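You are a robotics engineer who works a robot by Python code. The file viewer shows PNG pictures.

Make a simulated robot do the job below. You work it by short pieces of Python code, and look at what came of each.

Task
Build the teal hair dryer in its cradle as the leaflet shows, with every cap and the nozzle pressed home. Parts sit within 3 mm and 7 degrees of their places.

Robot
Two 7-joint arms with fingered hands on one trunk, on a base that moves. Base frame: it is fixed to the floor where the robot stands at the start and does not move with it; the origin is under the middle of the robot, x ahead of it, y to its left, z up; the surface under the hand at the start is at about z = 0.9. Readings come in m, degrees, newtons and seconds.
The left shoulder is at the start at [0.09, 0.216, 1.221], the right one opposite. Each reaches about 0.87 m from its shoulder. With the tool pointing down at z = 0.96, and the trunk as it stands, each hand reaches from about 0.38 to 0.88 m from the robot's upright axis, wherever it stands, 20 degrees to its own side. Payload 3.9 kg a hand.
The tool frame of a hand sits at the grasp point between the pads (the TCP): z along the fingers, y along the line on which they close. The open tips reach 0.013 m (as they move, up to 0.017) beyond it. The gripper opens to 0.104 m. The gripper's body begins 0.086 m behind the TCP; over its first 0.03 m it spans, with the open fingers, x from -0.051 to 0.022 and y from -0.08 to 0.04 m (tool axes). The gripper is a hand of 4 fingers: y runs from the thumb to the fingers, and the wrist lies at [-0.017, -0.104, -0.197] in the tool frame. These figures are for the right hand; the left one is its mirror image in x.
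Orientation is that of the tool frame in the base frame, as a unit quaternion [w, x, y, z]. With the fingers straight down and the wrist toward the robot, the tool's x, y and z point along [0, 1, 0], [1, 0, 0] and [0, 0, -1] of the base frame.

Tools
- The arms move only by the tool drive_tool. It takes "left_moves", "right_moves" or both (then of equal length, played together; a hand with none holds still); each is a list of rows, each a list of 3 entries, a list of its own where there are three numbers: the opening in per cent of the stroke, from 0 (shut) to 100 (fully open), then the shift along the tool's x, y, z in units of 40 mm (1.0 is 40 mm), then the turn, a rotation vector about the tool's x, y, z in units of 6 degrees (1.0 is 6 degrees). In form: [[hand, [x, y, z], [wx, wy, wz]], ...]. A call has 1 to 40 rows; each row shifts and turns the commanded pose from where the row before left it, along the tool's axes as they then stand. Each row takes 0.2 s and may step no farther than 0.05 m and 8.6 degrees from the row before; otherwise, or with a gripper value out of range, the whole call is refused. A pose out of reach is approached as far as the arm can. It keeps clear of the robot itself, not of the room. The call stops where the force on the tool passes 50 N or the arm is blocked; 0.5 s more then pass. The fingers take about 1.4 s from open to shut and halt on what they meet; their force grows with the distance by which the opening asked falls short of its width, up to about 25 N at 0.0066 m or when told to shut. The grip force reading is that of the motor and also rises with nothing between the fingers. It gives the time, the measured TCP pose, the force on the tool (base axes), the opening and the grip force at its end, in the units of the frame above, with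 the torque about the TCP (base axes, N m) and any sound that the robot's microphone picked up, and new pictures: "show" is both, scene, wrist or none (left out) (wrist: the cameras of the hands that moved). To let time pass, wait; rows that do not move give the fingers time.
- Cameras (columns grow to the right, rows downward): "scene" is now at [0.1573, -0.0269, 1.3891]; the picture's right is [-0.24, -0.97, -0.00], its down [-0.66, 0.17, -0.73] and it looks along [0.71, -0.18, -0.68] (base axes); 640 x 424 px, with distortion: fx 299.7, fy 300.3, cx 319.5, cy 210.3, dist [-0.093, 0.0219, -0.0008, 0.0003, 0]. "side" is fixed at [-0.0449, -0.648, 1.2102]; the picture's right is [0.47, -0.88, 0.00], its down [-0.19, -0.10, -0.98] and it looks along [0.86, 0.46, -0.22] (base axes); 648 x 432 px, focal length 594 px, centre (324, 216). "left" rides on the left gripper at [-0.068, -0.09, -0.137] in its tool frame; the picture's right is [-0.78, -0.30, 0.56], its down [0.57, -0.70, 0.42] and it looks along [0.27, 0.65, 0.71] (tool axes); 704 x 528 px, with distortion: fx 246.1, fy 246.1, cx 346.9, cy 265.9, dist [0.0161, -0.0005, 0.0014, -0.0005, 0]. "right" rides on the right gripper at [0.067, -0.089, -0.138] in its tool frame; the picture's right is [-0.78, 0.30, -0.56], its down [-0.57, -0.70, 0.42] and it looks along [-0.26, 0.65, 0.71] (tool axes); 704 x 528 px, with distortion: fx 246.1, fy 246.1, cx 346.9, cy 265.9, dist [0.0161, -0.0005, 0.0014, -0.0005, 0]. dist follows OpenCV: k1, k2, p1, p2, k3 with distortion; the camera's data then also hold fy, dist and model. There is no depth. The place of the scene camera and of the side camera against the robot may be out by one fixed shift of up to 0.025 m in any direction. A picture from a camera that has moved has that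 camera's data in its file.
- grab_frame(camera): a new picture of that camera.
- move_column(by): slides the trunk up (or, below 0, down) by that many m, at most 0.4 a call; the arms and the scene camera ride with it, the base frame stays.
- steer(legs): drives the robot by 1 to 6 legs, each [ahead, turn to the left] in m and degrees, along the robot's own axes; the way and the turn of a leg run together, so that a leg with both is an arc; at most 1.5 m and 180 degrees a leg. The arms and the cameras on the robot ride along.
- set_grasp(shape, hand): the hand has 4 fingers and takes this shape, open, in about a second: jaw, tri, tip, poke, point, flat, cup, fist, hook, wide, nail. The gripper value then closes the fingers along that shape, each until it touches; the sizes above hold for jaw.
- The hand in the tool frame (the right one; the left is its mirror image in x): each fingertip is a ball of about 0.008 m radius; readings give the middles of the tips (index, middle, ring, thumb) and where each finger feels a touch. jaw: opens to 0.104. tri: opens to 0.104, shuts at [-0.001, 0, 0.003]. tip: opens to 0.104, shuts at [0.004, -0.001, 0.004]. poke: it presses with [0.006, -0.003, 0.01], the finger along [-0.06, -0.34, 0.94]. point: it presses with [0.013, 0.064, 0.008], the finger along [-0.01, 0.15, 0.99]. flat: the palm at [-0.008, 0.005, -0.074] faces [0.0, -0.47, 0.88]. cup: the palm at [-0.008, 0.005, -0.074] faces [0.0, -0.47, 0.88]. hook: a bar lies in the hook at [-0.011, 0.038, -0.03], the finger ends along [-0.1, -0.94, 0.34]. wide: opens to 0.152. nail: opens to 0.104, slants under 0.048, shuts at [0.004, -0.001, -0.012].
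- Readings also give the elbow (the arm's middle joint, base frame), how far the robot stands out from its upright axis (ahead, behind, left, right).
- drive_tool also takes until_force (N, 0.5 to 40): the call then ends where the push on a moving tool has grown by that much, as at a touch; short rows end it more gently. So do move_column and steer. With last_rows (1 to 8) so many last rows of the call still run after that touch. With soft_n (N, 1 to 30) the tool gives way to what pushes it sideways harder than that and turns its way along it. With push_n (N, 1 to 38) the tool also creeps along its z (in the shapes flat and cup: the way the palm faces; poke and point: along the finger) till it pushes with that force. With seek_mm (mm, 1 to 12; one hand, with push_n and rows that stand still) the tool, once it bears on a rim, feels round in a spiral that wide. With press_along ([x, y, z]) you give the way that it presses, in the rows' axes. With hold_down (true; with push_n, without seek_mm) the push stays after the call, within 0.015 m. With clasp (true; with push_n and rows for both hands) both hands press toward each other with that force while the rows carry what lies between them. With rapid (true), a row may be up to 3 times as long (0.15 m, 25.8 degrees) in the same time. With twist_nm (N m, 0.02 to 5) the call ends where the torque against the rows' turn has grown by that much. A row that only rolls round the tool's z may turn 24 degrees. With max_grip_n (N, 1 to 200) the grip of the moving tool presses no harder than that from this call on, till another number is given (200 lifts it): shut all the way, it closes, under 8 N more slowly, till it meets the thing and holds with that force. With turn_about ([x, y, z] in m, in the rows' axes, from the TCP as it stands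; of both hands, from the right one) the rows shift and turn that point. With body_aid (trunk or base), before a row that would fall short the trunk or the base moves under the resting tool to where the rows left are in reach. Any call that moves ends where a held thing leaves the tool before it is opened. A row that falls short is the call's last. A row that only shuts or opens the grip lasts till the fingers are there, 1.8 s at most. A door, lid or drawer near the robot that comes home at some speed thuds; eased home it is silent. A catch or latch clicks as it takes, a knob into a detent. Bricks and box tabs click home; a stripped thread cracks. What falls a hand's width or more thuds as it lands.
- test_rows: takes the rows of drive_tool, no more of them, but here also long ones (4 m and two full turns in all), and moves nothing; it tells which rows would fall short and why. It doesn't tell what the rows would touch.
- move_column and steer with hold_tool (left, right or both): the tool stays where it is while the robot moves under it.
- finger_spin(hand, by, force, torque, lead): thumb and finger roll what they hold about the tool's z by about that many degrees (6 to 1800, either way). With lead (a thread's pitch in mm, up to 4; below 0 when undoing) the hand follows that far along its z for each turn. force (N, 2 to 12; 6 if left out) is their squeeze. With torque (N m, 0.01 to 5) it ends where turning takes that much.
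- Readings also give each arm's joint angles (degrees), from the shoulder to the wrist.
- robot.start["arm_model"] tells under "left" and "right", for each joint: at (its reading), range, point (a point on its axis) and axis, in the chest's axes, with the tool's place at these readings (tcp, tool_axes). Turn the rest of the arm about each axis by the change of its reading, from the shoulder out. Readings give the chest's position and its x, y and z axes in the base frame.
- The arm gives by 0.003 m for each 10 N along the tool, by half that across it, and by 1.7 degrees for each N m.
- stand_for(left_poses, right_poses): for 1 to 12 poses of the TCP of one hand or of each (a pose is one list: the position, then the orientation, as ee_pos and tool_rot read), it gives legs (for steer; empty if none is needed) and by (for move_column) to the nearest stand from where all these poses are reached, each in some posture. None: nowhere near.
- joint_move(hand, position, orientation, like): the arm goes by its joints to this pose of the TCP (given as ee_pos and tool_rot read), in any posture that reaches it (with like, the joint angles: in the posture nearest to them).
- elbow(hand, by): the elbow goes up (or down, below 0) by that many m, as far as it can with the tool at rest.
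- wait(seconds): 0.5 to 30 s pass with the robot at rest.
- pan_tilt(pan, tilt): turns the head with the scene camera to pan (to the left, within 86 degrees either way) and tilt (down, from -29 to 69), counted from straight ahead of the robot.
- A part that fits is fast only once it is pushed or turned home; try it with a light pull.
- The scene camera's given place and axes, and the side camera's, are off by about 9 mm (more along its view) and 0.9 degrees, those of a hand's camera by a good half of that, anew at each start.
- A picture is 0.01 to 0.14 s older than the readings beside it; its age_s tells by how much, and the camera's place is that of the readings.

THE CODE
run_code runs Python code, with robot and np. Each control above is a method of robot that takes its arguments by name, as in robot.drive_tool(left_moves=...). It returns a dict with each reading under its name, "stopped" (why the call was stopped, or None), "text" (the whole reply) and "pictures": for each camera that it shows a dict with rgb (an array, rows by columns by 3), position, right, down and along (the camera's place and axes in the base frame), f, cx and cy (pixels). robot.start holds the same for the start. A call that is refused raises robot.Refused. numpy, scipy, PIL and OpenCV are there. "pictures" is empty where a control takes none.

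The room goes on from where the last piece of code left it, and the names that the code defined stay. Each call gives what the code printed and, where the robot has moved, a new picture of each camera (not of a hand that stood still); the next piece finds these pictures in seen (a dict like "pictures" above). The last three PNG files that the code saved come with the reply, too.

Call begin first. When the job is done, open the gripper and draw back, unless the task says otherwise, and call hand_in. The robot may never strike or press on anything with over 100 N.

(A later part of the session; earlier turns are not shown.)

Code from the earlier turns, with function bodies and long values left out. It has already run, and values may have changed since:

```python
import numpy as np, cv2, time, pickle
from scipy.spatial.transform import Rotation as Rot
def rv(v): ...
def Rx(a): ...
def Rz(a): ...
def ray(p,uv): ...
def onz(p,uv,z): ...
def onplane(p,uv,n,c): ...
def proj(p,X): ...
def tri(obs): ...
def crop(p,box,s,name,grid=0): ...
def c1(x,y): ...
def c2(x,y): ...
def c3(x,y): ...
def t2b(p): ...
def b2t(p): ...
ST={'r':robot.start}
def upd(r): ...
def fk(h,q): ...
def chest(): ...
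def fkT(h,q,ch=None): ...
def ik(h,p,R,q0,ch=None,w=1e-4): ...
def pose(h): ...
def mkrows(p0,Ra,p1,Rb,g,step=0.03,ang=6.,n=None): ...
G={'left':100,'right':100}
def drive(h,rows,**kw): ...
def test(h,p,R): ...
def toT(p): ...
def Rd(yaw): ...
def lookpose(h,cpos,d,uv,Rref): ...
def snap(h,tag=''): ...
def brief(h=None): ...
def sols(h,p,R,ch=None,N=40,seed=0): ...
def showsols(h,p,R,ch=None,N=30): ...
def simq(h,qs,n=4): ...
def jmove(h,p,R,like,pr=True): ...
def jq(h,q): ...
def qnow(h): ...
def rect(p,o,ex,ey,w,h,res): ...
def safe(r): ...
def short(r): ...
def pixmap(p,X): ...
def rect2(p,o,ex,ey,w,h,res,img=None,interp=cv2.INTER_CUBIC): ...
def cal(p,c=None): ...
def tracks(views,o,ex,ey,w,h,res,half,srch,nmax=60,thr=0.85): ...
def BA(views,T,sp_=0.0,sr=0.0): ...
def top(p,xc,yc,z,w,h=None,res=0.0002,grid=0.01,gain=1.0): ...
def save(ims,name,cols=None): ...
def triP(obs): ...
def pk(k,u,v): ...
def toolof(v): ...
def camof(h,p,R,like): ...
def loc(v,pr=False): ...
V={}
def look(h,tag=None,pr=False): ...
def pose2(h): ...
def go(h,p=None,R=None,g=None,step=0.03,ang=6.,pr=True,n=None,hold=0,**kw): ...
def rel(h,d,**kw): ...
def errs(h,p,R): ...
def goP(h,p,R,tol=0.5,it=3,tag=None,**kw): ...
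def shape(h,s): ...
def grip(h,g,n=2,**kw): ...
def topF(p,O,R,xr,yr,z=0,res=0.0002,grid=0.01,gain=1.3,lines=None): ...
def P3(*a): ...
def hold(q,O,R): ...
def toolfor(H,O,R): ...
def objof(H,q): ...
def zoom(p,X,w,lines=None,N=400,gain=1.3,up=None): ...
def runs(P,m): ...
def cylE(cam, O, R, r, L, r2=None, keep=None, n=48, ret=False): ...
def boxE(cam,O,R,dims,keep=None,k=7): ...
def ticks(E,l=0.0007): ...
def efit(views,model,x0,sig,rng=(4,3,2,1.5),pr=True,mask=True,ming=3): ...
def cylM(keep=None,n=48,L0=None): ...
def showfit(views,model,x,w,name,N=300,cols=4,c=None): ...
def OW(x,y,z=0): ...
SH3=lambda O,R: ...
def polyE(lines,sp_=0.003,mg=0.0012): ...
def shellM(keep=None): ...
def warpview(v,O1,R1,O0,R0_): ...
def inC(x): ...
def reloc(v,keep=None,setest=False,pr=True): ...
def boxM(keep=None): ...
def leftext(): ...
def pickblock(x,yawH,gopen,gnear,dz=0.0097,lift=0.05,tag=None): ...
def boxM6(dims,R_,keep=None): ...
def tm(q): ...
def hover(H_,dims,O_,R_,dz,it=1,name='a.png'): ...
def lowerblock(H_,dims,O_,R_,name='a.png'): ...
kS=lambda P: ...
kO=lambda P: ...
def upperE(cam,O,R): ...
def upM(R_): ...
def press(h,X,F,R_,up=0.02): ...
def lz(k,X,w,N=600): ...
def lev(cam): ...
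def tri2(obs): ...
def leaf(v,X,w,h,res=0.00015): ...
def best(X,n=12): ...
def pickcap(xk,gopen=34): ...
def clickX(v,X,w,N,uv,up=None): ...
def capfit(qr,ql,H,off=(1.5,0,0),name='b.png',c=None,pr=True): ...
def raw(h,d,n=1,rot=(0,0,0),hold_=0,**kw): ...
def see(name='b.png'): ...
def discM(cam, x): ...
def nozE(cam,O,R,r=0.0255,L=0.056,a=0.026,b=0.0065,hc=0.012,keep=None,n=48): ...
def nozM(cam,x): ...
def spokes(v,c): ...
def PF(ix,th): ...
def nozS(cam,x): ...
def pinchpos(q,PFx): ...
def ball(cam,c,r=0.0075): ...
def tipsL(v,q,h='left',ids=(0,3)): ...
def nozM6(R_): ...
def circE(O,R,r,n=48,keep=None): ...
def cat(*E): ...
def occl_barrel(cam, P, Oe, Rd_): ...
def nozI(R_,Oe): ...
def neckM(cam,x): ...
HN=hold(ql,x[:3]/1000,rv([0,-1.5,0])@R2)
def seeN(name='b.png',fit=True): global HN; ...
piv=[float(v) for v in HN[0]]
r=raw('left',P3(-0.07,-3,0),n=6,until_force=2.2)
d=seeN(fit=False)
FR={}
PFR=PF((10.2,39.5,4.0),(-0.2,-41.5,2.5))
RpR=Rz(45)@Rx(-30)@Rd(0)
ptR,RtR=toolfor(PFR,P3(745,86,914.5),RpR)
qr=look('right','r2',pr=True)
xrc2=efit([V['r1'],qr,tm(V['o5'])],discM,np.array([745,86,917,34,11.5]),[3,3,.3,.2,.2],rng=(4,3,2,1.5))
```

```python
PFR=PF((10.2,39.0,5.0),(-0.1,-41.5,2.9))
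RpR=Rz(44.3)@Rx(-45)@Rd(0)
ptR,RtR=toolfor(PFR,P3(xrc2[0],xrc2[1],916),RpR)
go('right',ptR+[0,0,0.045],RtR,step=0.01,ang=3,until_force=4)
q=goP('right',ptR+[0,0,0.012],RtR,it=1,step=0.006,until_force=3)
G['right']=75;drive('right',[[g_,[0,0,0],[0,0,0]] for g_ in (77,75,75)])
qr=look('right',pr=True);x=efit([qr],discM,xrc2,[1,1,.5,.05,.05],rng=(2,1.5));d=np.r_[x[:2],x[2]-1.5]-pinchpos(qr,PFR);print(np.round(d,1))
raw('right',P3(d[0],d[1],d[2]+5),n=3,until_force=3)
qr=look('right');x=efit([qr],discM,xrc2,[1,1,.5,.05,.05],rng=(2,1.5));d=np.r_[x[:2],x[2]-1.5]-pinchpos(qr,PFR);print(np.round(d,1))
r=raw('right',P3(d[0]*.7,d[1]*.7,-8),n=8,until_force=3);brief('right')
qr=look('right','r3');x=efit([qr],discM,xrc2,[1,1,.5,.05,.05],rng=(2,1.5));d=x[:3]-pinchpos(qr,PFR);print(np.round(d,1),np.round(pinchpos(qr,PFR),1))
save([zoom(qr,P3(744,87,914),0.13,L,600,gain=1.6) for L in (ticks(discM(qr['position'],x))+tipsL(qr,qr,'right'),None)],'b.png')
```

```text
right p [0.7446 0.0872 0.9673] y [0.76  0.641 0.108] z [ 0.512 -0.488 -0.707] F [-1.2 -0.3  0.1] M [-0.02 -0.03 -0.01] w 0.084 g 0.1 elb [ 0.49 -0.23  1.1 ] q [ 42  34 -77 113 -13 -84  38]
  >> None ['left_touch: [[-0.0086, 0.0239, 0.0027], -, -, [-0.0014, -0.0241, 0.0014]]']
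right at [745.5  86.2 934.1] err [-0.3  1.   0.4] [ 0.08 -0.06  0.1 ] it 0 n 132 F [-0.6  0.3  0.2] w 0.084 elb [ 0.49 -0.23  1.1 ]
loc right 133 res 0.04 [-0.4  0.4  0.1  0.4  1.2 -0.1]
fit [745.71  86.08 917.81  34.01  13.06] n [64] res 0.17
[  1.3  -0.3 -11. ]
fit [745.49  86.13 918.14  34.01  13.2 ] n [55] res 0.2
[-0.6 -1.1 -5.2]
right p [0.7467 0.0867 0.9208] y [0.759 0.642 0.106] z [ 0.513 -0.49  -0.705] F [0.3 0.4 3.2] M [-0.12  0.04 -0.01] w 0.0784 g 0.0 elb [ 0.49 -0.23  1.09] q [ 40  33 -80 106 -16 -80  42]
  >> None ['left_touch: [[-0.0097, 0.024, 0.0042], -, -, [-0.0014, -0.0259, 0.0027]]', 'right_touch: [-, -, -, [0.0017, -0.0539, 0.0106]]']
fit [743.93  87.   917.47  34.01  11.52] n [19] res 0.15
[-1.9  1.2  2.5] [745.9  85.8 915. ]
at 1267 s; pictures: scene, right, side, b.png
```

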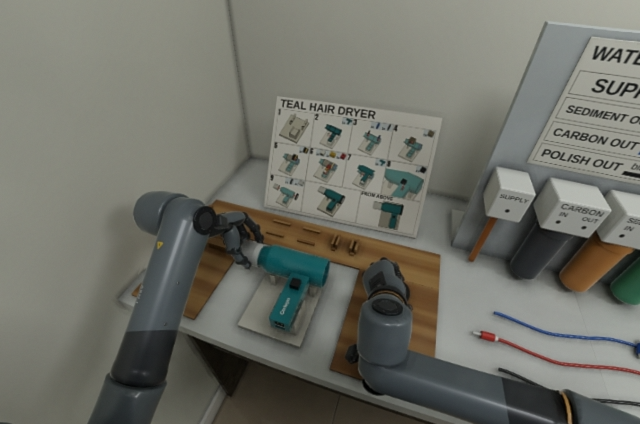

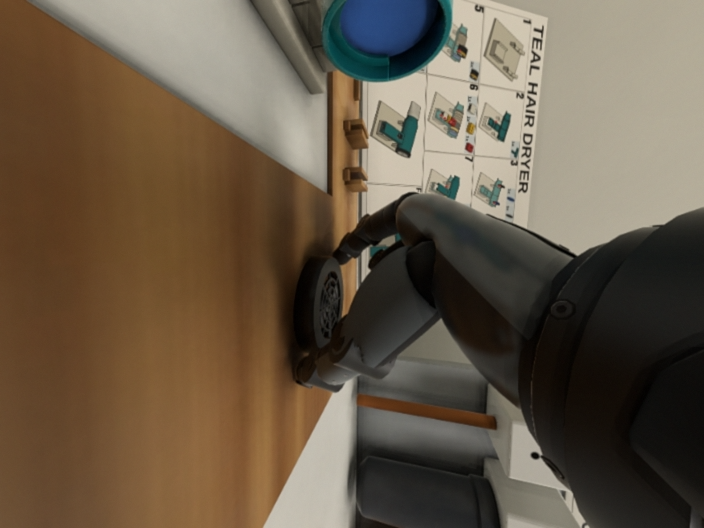

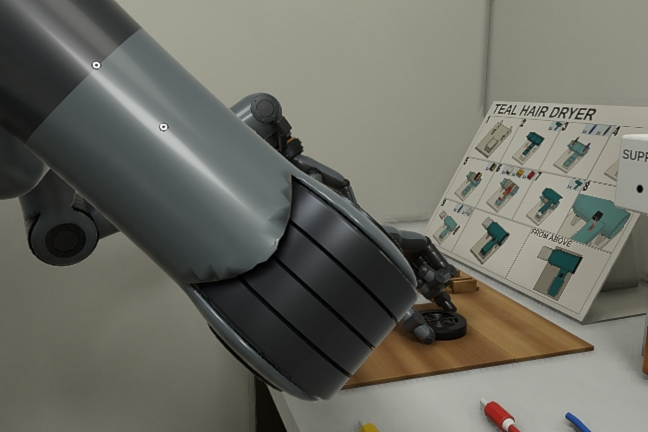

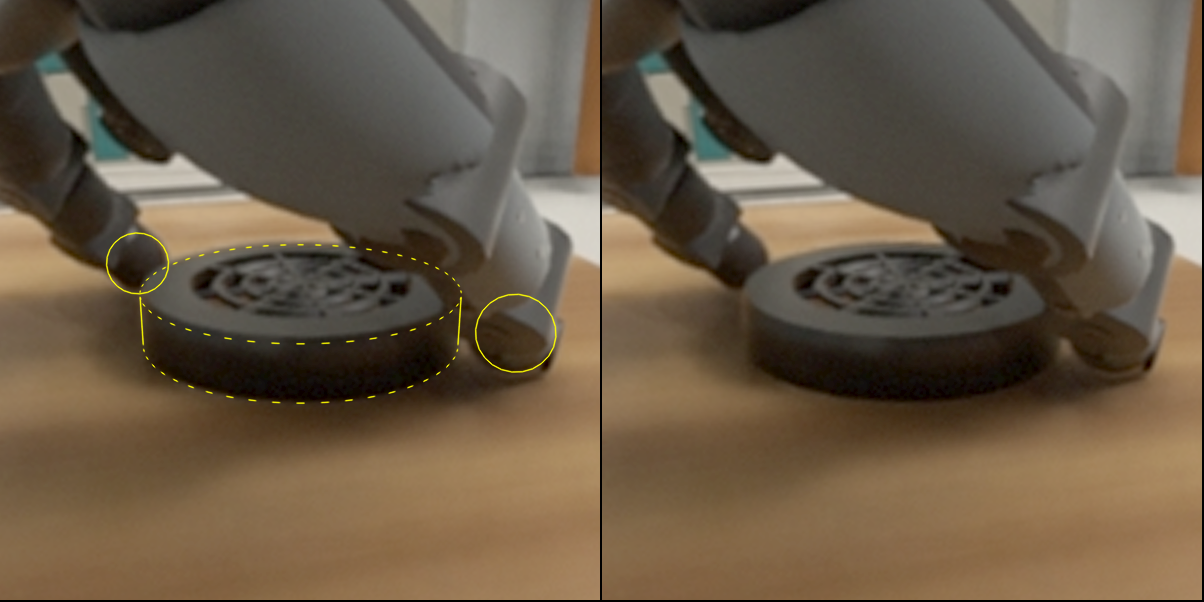

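```python
raw('right',P3(0,0,0.7))
G['right']=70;drive('right',[[g_,[0,0,0],[0,0,0]] for g_ in (72,70,70)])
grip('right',0,max_grip_n=6)
grip('right',0,max_grip_n=11)
qr=look('right','r4');print(np.round(pinchpos(qr,PFR),1))
x=efit([qr],discM,np.array([745.7,86,917.3,34,11.7]),[1.5,1.5,.7,.05,.05],rng=(2,1.5,1.2))
HR=hold(qr,x[:3]/1000,Rz(-0.7));print(np.round(HR[0]*1000,1))
raw('right',P3(0,0,10),n=5,hold_=3);brief('right')
qr2=look('right','r5');O2,R2=objof(HR,qr2)
save([zoom(v,O,0.13,ticks(discM(v['position'],np.r_[O*1000,34,11.7])),600,gain=1.6) for v,O in ((qr,x[:3]/1000),(qr2,O2))],'b.png')
```

```text
right p [0.7464 0.0868 0.9209] y [0.761 0.641 0.102] z [ 0.509 -0.492 -0.707] F [-0.9 -0.5  2.4] M [-0.03  0.    0.  ] w 0.0649 g 5.5 elb [ 0.49 -0.23  1.09] q [ 40  33 -80 106 -16 -80  42]
  >> None ['left_touch: [[-0.0089, 0.0241, 0.0038], -, -, [-0.0015, -0.0257, 0.0032]]', 'right_touch: [[0.0112, 0.0337, 0.0047], -, -, [0.0012, -0.0362, 0.0025]]']
  tips [[10, 38, 3], [-12, -3, -55], [-30, -6, -63], [-1, -41, 4]]
right p [0.7466 0.087  0.9209] y [0.761 0.64  0.106] z [ 0.511 -0.492 -0.705] F [0.3 0.8 1. ] M [ 0.03 -0.    0.03] w 0.0648 g 11.3 elb [ 0.49 -0.23  1.09] q [ 40  33 -80 106 -16 -80  42]
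  >> None ['left_touch: [[-0.0094, 0.0246, 0.0043], -, -, [-0.0004, -0.026, 0.0023]]', 'right_touch: [[0.0107, 0.0334, 0.0052], -, -, [0.0002, -0.0347, 0.0026]]']
  tips [[10, 38, 3], [-11, -1, -58], [-30, -4, -64], [0, -40, 3]]
[745.7  86.7 914.3]
fit [743.65  88.58 917.57  34.    11.72] n [24] res 0.53
[ 4.7 -1.3 -0.3]
right p [0.7473 0.0873 0.9304] y [0.762 0.639 0.105] z [ 0.51  -0.492 -0.706] F [ 0.6 -0.2  0.6] M [-0.01 -0.03  0.01] w 0.0646 g 10.8 elb [ 0.49 -0.23  1.09] q [ 40  34 -80 108 -16 -81  41]
  >> None ['left_touch: [[-0.0082, 0.0237, 0.0041], -, -, [-0.0008, -0.0257, 0.0034]]', 'right_touch: [[0.0102, 0.0331, 0.0026], -, -, [0.0002, -0.0346, 0.0016]]']
at 1272 s; pictures: scene, right, side, b.png
```

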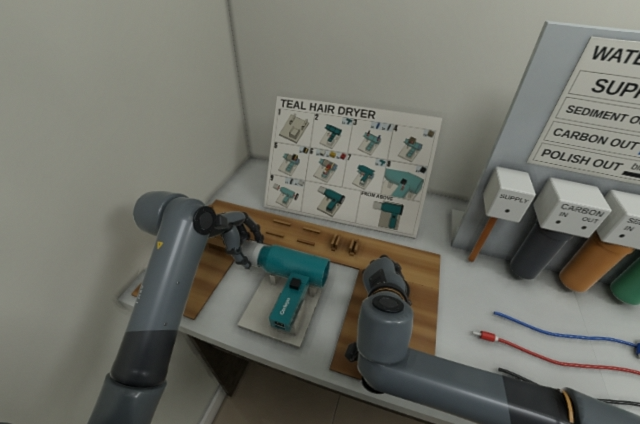

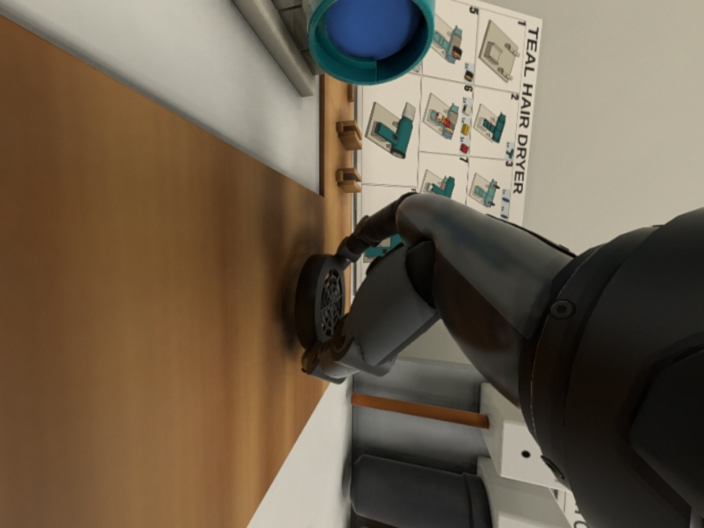

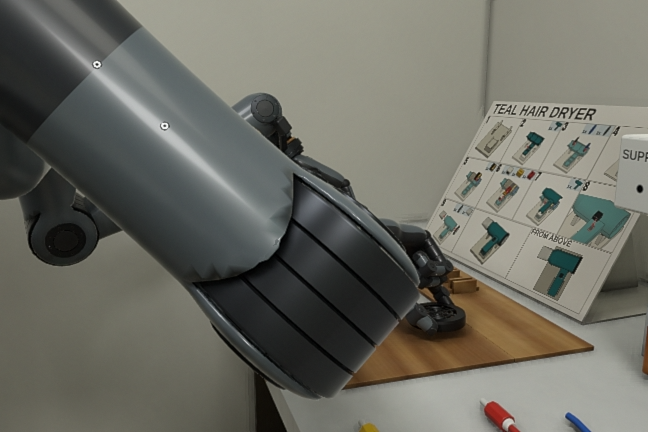

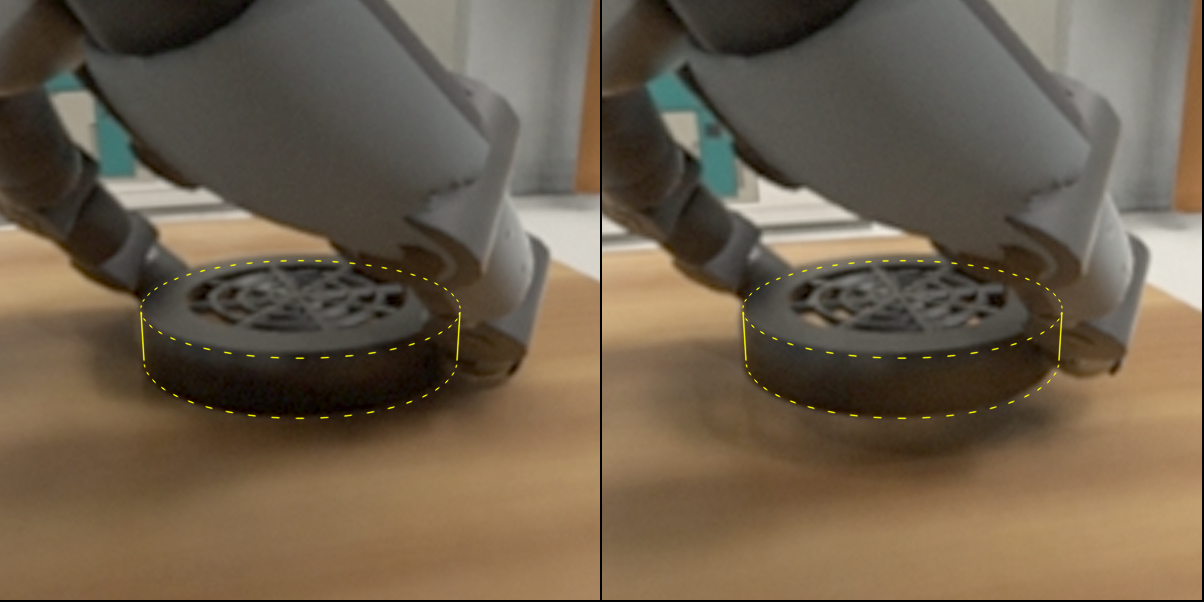

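```python
HR=(HR[0]-1.4e-3*np.array([.707,0,-.707]),HR[1])
RR0=Rz(-1)@Rx(90)@Rz(-45)
ptP,RtP=toolfor(HR,P3(713,200,955.3),RR0);print(ptP,np.round(RtP,2))
raw('right',P3(0,0,50),n=6)
go('right',P3(735,110,1010),Rz(25)@Rx(-5)@Rd(0),step=0.012,ang=4)
go('right',ptP+[0,-0.04,0.03],RtP,step=0.012,ang=4)
q=goP('right',ptP,RtP,it=1,step=0.008,until_force=3);brief('right')
qr=look('right','r6',pr=True);ql=look('left','r7',pr=True)
def capE(cam,O,R,r=0.034,h=0.0117):
    # O = centre of outer face, local z = outward normal
    Rc=R@Rx(90);return cylE(cam,O-R[:,2]*h/2,Rc,r,h)
def capM6(R_): return lambda cam,x: capE(cam,x[:3]/1000,rv(x[3:6])@R_)
def rearM(cam,x):
    R_=Rz(x[3]);Oe=x[:3]/1000;E=cylE(cam,Oe+R_[:,1]*0.0605,R_,x[4]/1000,0.121);y=(E[0]-Oe)@R_[:,1]
    line=np.abs(E[1]@R_[:,1])>0.9
    return E[0],E[1],E[2]&((y<0.001)|(line&((y<0.022)|(y>0.07))))
xb0=np.array([713.5,230.4,955.3,-1,30.7])
O2,R2=objof(HR,qr);m=capM6(R2);x0=np.r_[O2*1000,0,0,0]
save([zoom(v,P3(713,215,955),0.14,L,520,gain=1.6) for v in (qr,ql) for L in (ticks(m(v['position'],x0))+ticks(rearM(v['position'],xb0)),None)],'b.png',2)
```

```text
[0.7137 0.1968 0.9531] [[ 0.14  0.99  0.03]
 [ 0.7  -0.12  0.71]
 [ 0.7  -0.07 -0.71]]
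right p [0.7357 0.1089 1.0093] y [ 0.905  0.425 -0.004] z [ 0.033 -0.082 -0.996] F [-0.7 -1.  -0.3] M [-0.01  0.02  0.01] w 0.0646 g 11.0 elb [ 0.48 -0.22  1.09] q [ 37  31 -51 118  21 -86  44]
  >> None ['left_touch: [[-0.0094, 0.0243, 0.0042], -, -, [-0.0004, -0.0262, 0.0024]]', 'right_touch: [[0.0098, 0.0329, 0.0025], -, -, [-0.0008, -0.0349, 0.0024]]']
right p [0.7152 0.157  0.9853] y [ 0.99  -0.125 -0.07 ] z [ 0.039  0.707 -0.706] F [0.6 0.7 0. ] M [-0.02 -0.03  0.01] w 0.0649 g 11.1 elb [ 0.35 -0.19  1.  ] q [  8  19 -41 121   8 -61  77]
  >> None ['left_touch: [[-0.0092, 0.024, 0.0039], -, -, [-0.0012, -0.0259, 0.0013]]', 'right_touch: [[0.0102, 0.0333, 0.0024], -, -, [-0.0006, -0.0351, 0.0017]]']
right at [713.5 197.7 950.4] err [ 0.2 -1.   2.7] [-0.06  0.21  0.12] it 0 n 145 F [ 0.6  0.5 -0.8] w 0.0649 elb [ 0.35 -0.16  1.  ]
right p [0.714  0.1985 0.9513] y [ 0.99  -0.123 -0.07 ] z [ 0.038  0.706 -0.707] F [ 0.6  0.5 -0.8] M [-0.01 -0.01  0.  ] w 0.0649 g 11.2 elb [ 0.35 -0.16  1.  ] q [  8  13 -45 112   2 -57  79]
  >> None ['left_touch: [[-0.0091, 0.024, 0.0025], -, -, [-0.0003, -0.0257, 0.0024]]', 'right_touch: [[0.0108, 0.0328, 0.0024], -, -, [-0.0003, -0.0349, 0.0021]]']
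loc right 145 res 0.04 [ 1.   1.8 -0.6  1.2 -0.6  0. ]
loc left 109 res 0.04 [-0.8  0.6  0.2 -0.4  0.6 -0.7]
at 1282 s; pictures: scene, right, side, b.png
```

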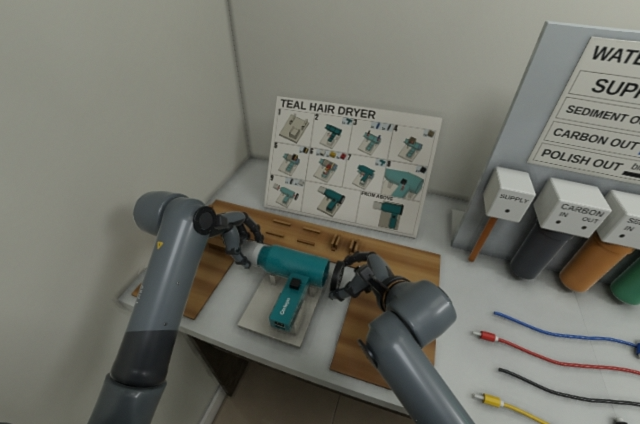

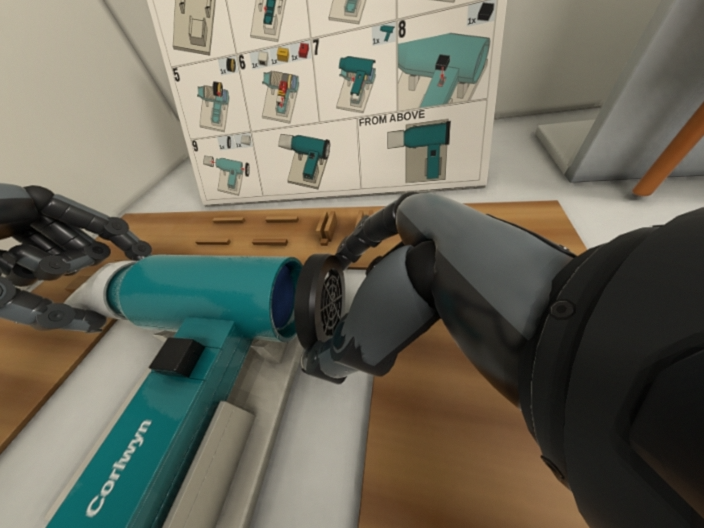

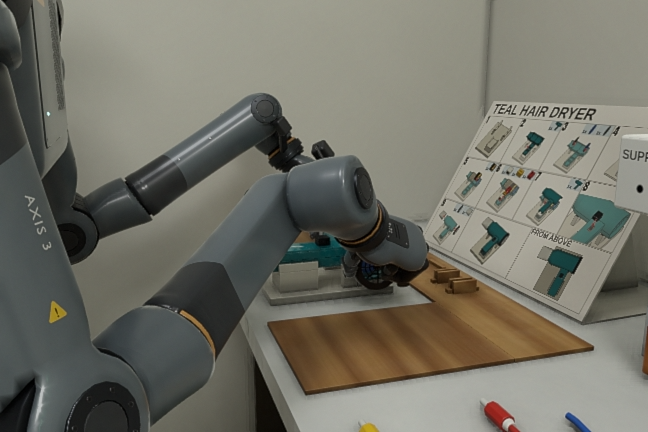

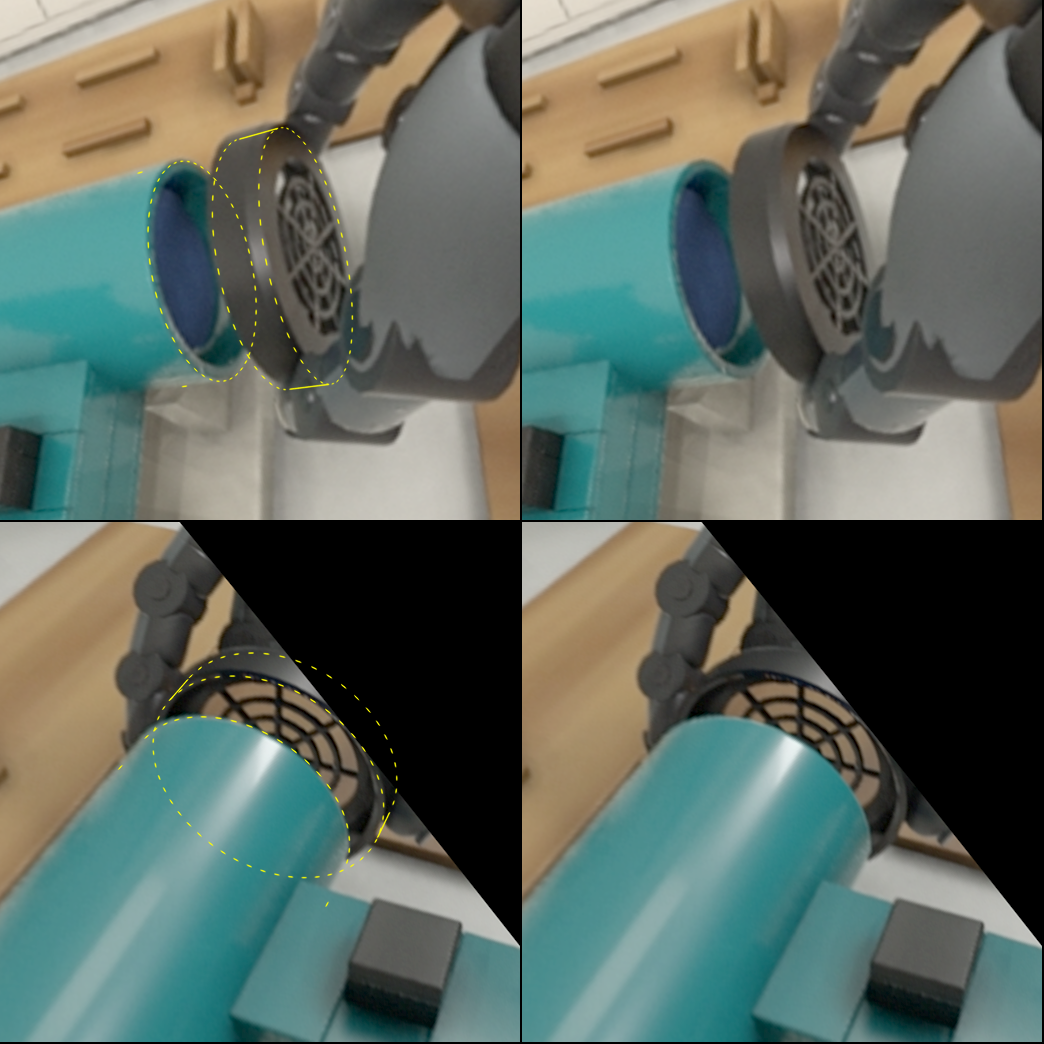

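```python
def occl_cap(cam,P,O,R):
    s=np.linspace(0.02,0.5,120)[:,None,None];Q=(P[None]+(np.array(cam)-P)[None]*s-O)@R
    return ((np.hypot(Q[...,0],Q[...,1])<0.0352)&(Q[...,2]<0.001)&(Q[...,2]>-0.0127)).any(0)
def thumbR(q,P):
    uv=np.array(proj(q,P));return (uv[:,1]>335)|((uv[:,0]>335)&(uv[:,1]>305))
def fitR(name='b.png',xb=None,views=None,upd_=False):
    global HR
    qr,ql=views or (look('right'),look('left'));O2,R2=objof(HR,qr);x0=np.r_[O2*1000,0,0,0]
    def rm(cam,x):
        E=rearM(cam,x);M=E[2].copy()
        if np.allclose(cam,qr['position']): M&=~occl_cap(cam,E[0],O2,R2)
        return E[0],E[1],M
    b=xb if xb is not None else efit([qr,ql],rm,xb0,[1,1,1,.5,.2],rng=(1.5,1.2),mask=False,pr=False)
    On=b[:3]/1000+Rz(b[3])[:,1]*0.1535
    def cm(cam,x):
        O=x[:3]/1000;R=rv(x[3:6])@R2;E=capE(cam,O,R)
        if np.allclose(cam,qr['position']):
            E=cat(E,circE(O,R,0.0236));M=E[2]&~thumbR(qr,E[0])
        else:
            E=cat(E,circE(O,R,0.0236));M=E[2]&~occl_barrel(cam,E[0],On,Rz(b[3]));M[-48:]=False
        return E[0],E[1],M
    x=efit([qr,ql],cm,x0,[1,1,1,2,1,2],rng=(2,1.5,1.2),mask=False,pr=False,ming=2)
    Rk=rv(x[3:6])@R2;r=ST['r'];mo=lambda O,R:np.round(Rz(-b[3])@(O-R[:,2]*11.7-b[:3]),1)
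    print('mouth pred',mo(x0[:3],R2),'fit',mo(x[:3],Rk),'rot',np.round(np.degrees(Rot.from_matrix(Rk@RR0.T).as_rotvec()),1),'rear',np.round(b,1),'Fr',np.round(Rz(43.5)@np.array(r['right_contact_force']),1),'Fl',np.round(Rz(43.5)@np.array(r['left_contact_force']),1),[l for l in r['text'].split('\n') if 'heard' in l])
    if upd_: HR=hold(qr,x[:3]/1000,Rk)
    if name: save([zoom(v,P3(713,222,955),0.11,L,500,gain=1.6) for v in (qr,ql) for L in (ticks(cm(v['position'],x))+ticks(rm(v['position'],b)),None)],name,2)
    return mo(x[:3],Rk),b
d,xb=fitR(views=(qr,ql))
```

```text
mouth pred [ -0.7 -18.1  -2.8] fit [  0.8 -19.   -2.5] rot [-1.1 -0.2  0.1] rear [714.  230.8 955.4  -0.7  31. ] Fr [ 0.6  0.5 -0.8] Fl [ 0.4 -0.2 -0.9] []
at 1282 s; pictures: b.png
```

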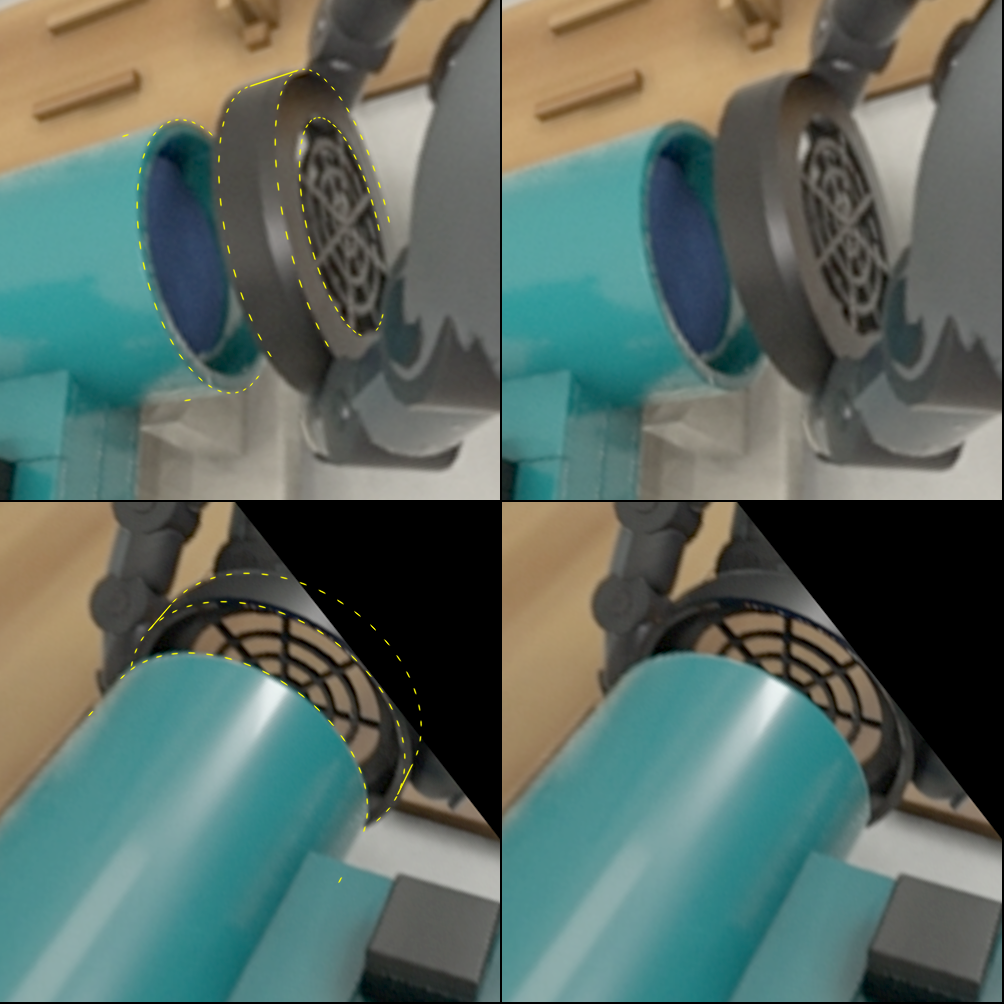

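```python
d,xb=fitR(None,views=(qr,ql),upd_=True);xb0=xb.copy()
RR1=Rx(-3.5)@Rz(0.3)@RR0
mouthT=xb[:3]+Rz(xb[3])@np.array([0,-6.5,1.0])
pt,Rt=toolfor(HR,(mouthT+RR1[:,2]*11.7)/1000,RR1)
q=goP('right',pt,Rt,it=1,step=0.004,ang=2,until_force=3)
d,xb=fitR(None)
raw('right',P3(-d[0],0,1.0-d[2]),n=2,hold_=2);d,xb=fitR()
```

```text
mouth pred [ -0.7 -18.1  -2.8] fit [  0.8 -19.   -2.5] rot [-1.1 -0.2  0.1] rear [714.  230.8 955.4  -0.7  31. ] Fr [ 0.6  0.5 -0.8] Fl [ 0.4 -0.2 -0.9] []
right at [713.8 210.  954.5] err [-0.9  0.2 -0.1] [0.07 0.17 0.23] it 0 n 144 F [-0.3 -0.1 -0.6] w 0.0649 elb [ 0.36 -0.15  1.  ]
mouth pred [ 0.7 -6.6  1.4] fit [ 0.7 -6.6  1.5] rot [-3.6 -0.2  0.1] rear [714.2 230.6 955.1  -0.6  31.1] Fr [-0.3 -0.1 -0.6] Fl [-0.1 -0.5 -0.4] []
mouth pred [-0.3 -7.   1. ] fit [-0.  -6.9  0.9] rot [-3.5 -0.1 -0.2] rear [714.2 230.8 955.1  -0.5  31.2] Fr [-0.4 -0.2  0. ] Fl [ 0.5 -0.1 -0.8] []
at 1285 s; pictures: scene, right, side, b.png
```

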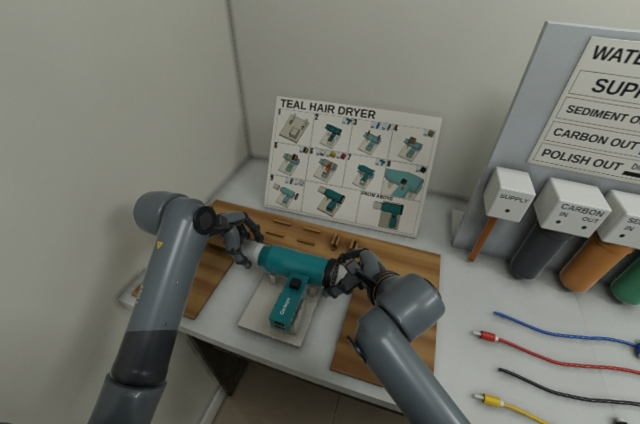

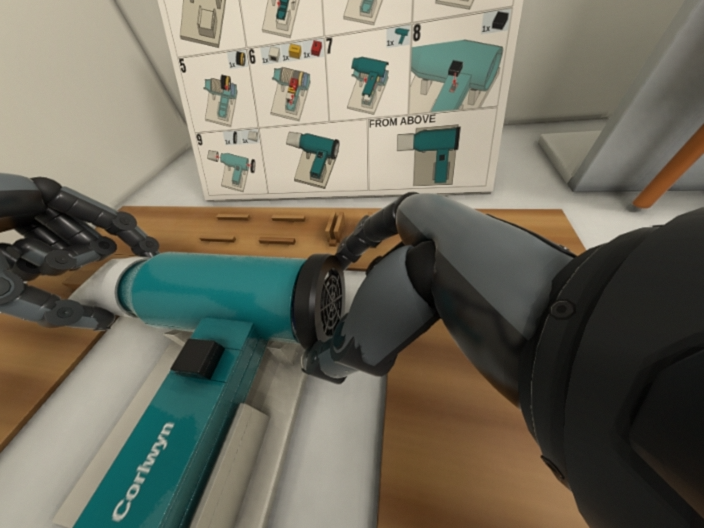

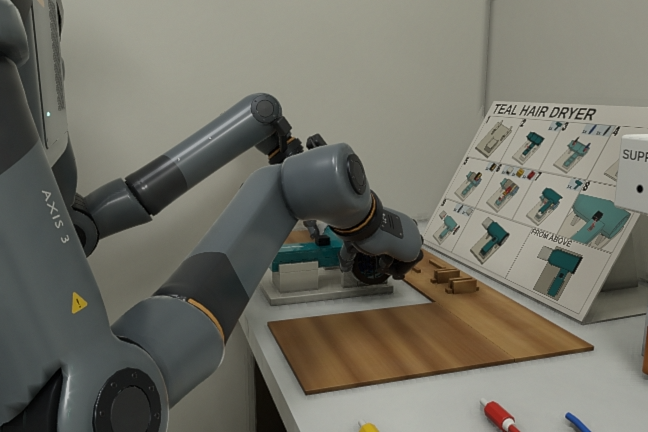

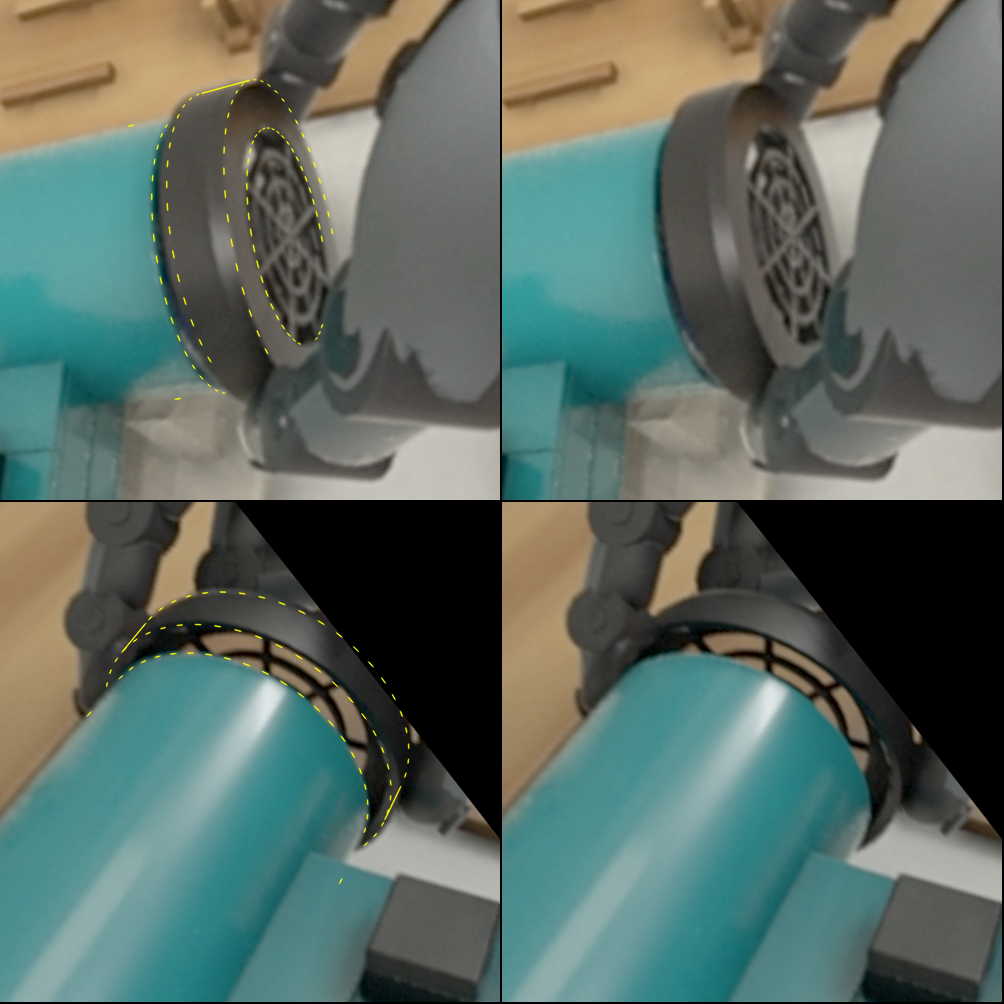

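```python
r=raw('right',P3(0.05,5.3,0),n=8,until_force=2.2);print(r['stopped']);d,_=fitR(None,xb=xb)
raw('right',P3(0,0,-1.0),n=3,hold_=3);d,_=fitR('a.png',xb=xb)
r=raw('right',P3(0.03,2.5,0),n=6,until_force=2.2);print(r['stopped']);d,_=fitR(xb=xb)
```

```text
None
mouth pred [-0.8 -2.7  0.9] fit [-1.  -2.8  1.2] rot [-3.9 -0.1 -0.1] rear [714.2 230.8 955.1  -0.5  31.2] Fr [1.  0.3 0.1] Fl [ 0.4 -0.2 -1.6] []
mouth pred [-0.7 -1.8  0.9] fit [-0.8 -1.6  1.5] rot [-3.6 -0.1 -0.5] rear [714.2 230.8 955.1  -0.5  31.2] Fr [-0.6 -0.1 -0.2] Fl [ 0.1  0.1 -0.9] []
None
mouth pred [-0.5 -0.2 -0.2] fit [-0.4 -0.   0.2] rot [-3.7 -0.1 -0.4] rear [714.2 230.8 955.1  -0.5  31.2] Fr [-0.  -0.1 -0.3] Fl [ 0.6  0.3 -0.7] []
at 1289 s; pictures: scene, right, side, a.png, b.png
```

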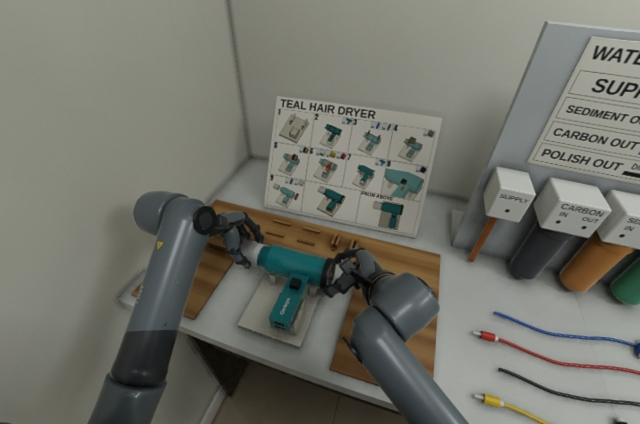

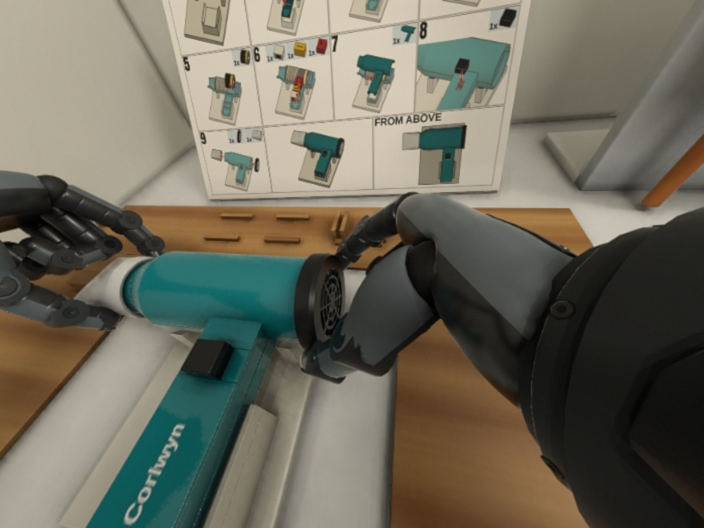

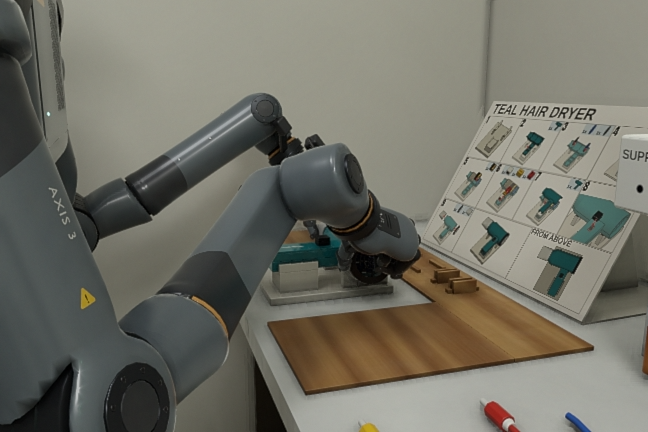

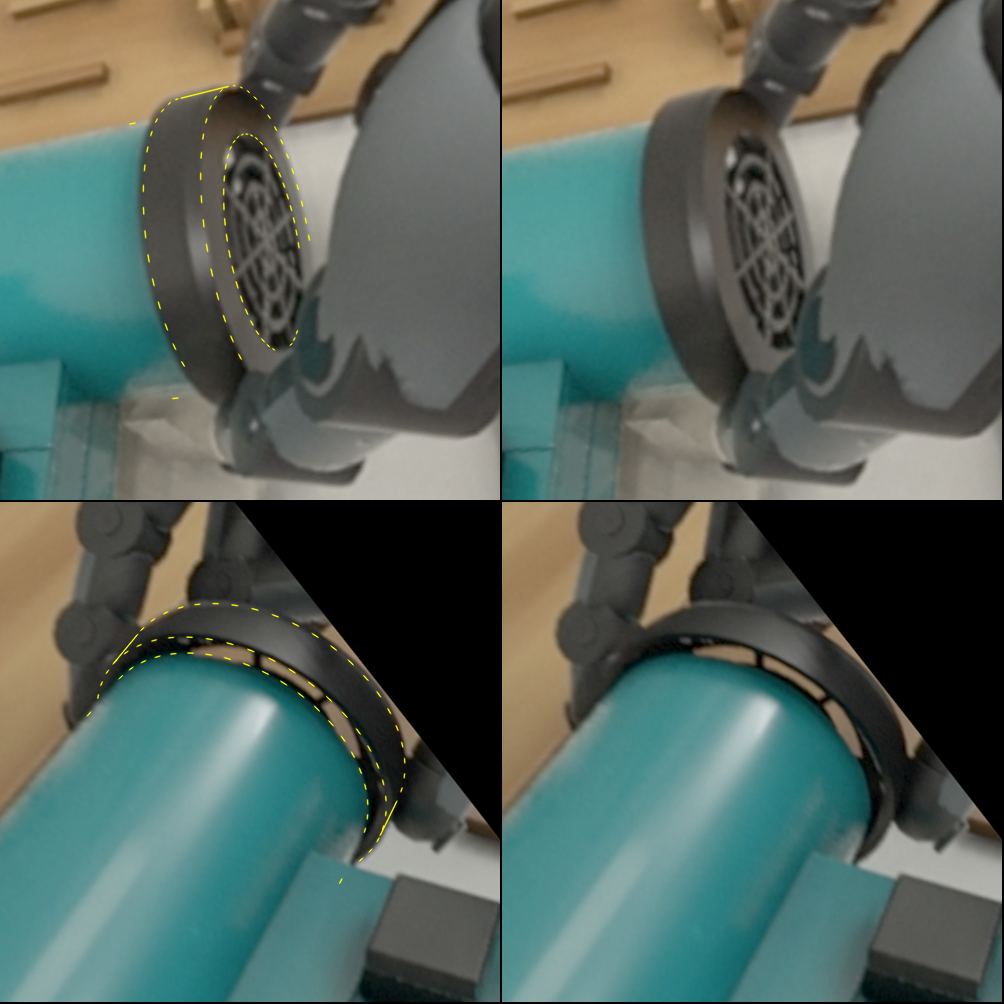

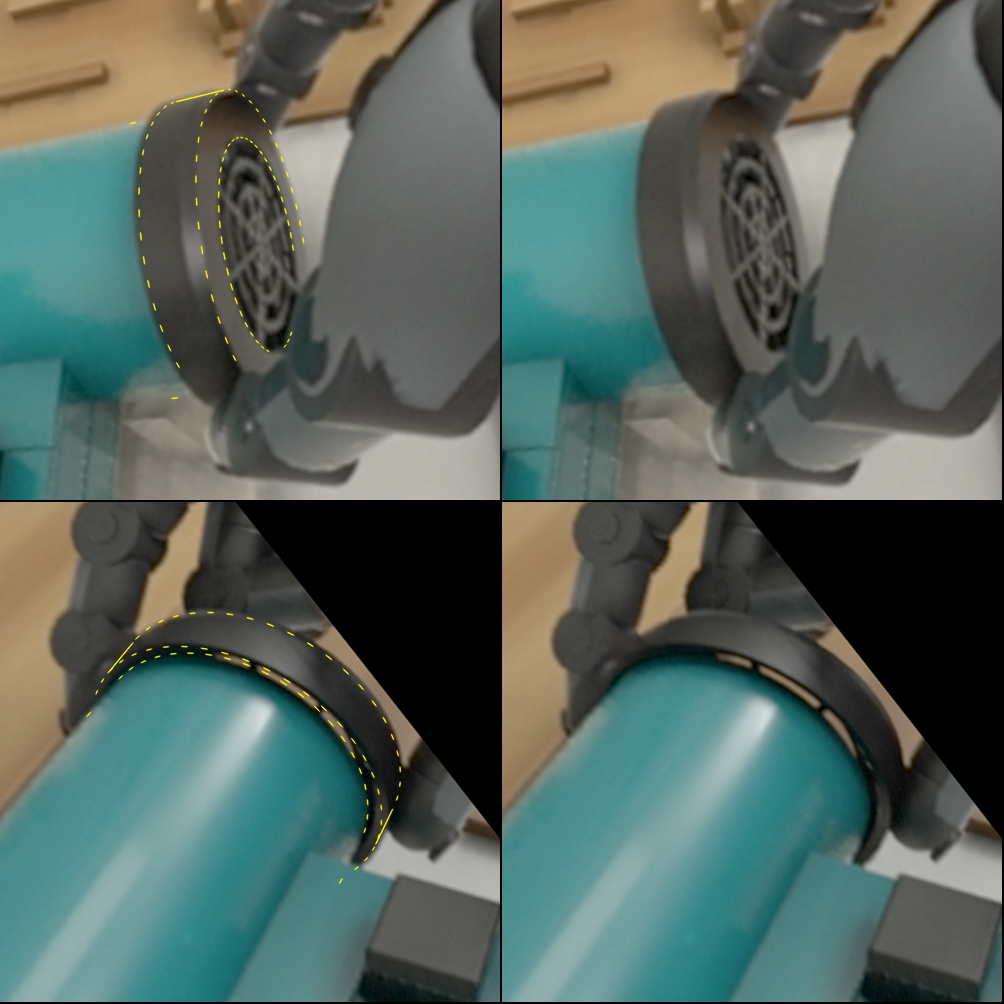

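```python
pivR=[float(v) for v in HR[0]-HR[1][:,2]*0.0117]
raw('right',P3(0.5,0,-0.4),n=2)
r=raw('right',P3(0.02,2.2,0),n=6,rot=(1.7,0,0.2),turn_about=pivR,until_force=2.2);print(r['stopped']);d,_=fitR('a.png',xb=xb)
if not r['stopped']:
    r=raw('right',P3(0.02,2.5,0),n=6,rot=(1.8,0,0.2),turn_about=pivR,until_force=2.2);print(r['stopped']);d,_=fitR(xb=xb)
```

```text
None
mouth pred [ 0.4  2.6 -0.1] fit [-0.2  2.   0.6] rot [-3.8 -0.1  1.3] rear [714.2 230.8 955.1  -0.5  31.2] Fr [-0.4  0.7 -0.4] Fl [-0.9  0.2 -0.4] []
None
mouth pred [ 0.2  5.5 -0.4] fit [-0.2  5.5  0.2] rot [-4.2  0.1  0.1] rear [714.2 230.8 955.1  -0.5  31.2] Fr [-0.4  0.3  0.2] Fl [-0.2  0.5 -1.4] []
at 1293 s; pictures: scene, right, side, a.png, b.png
```

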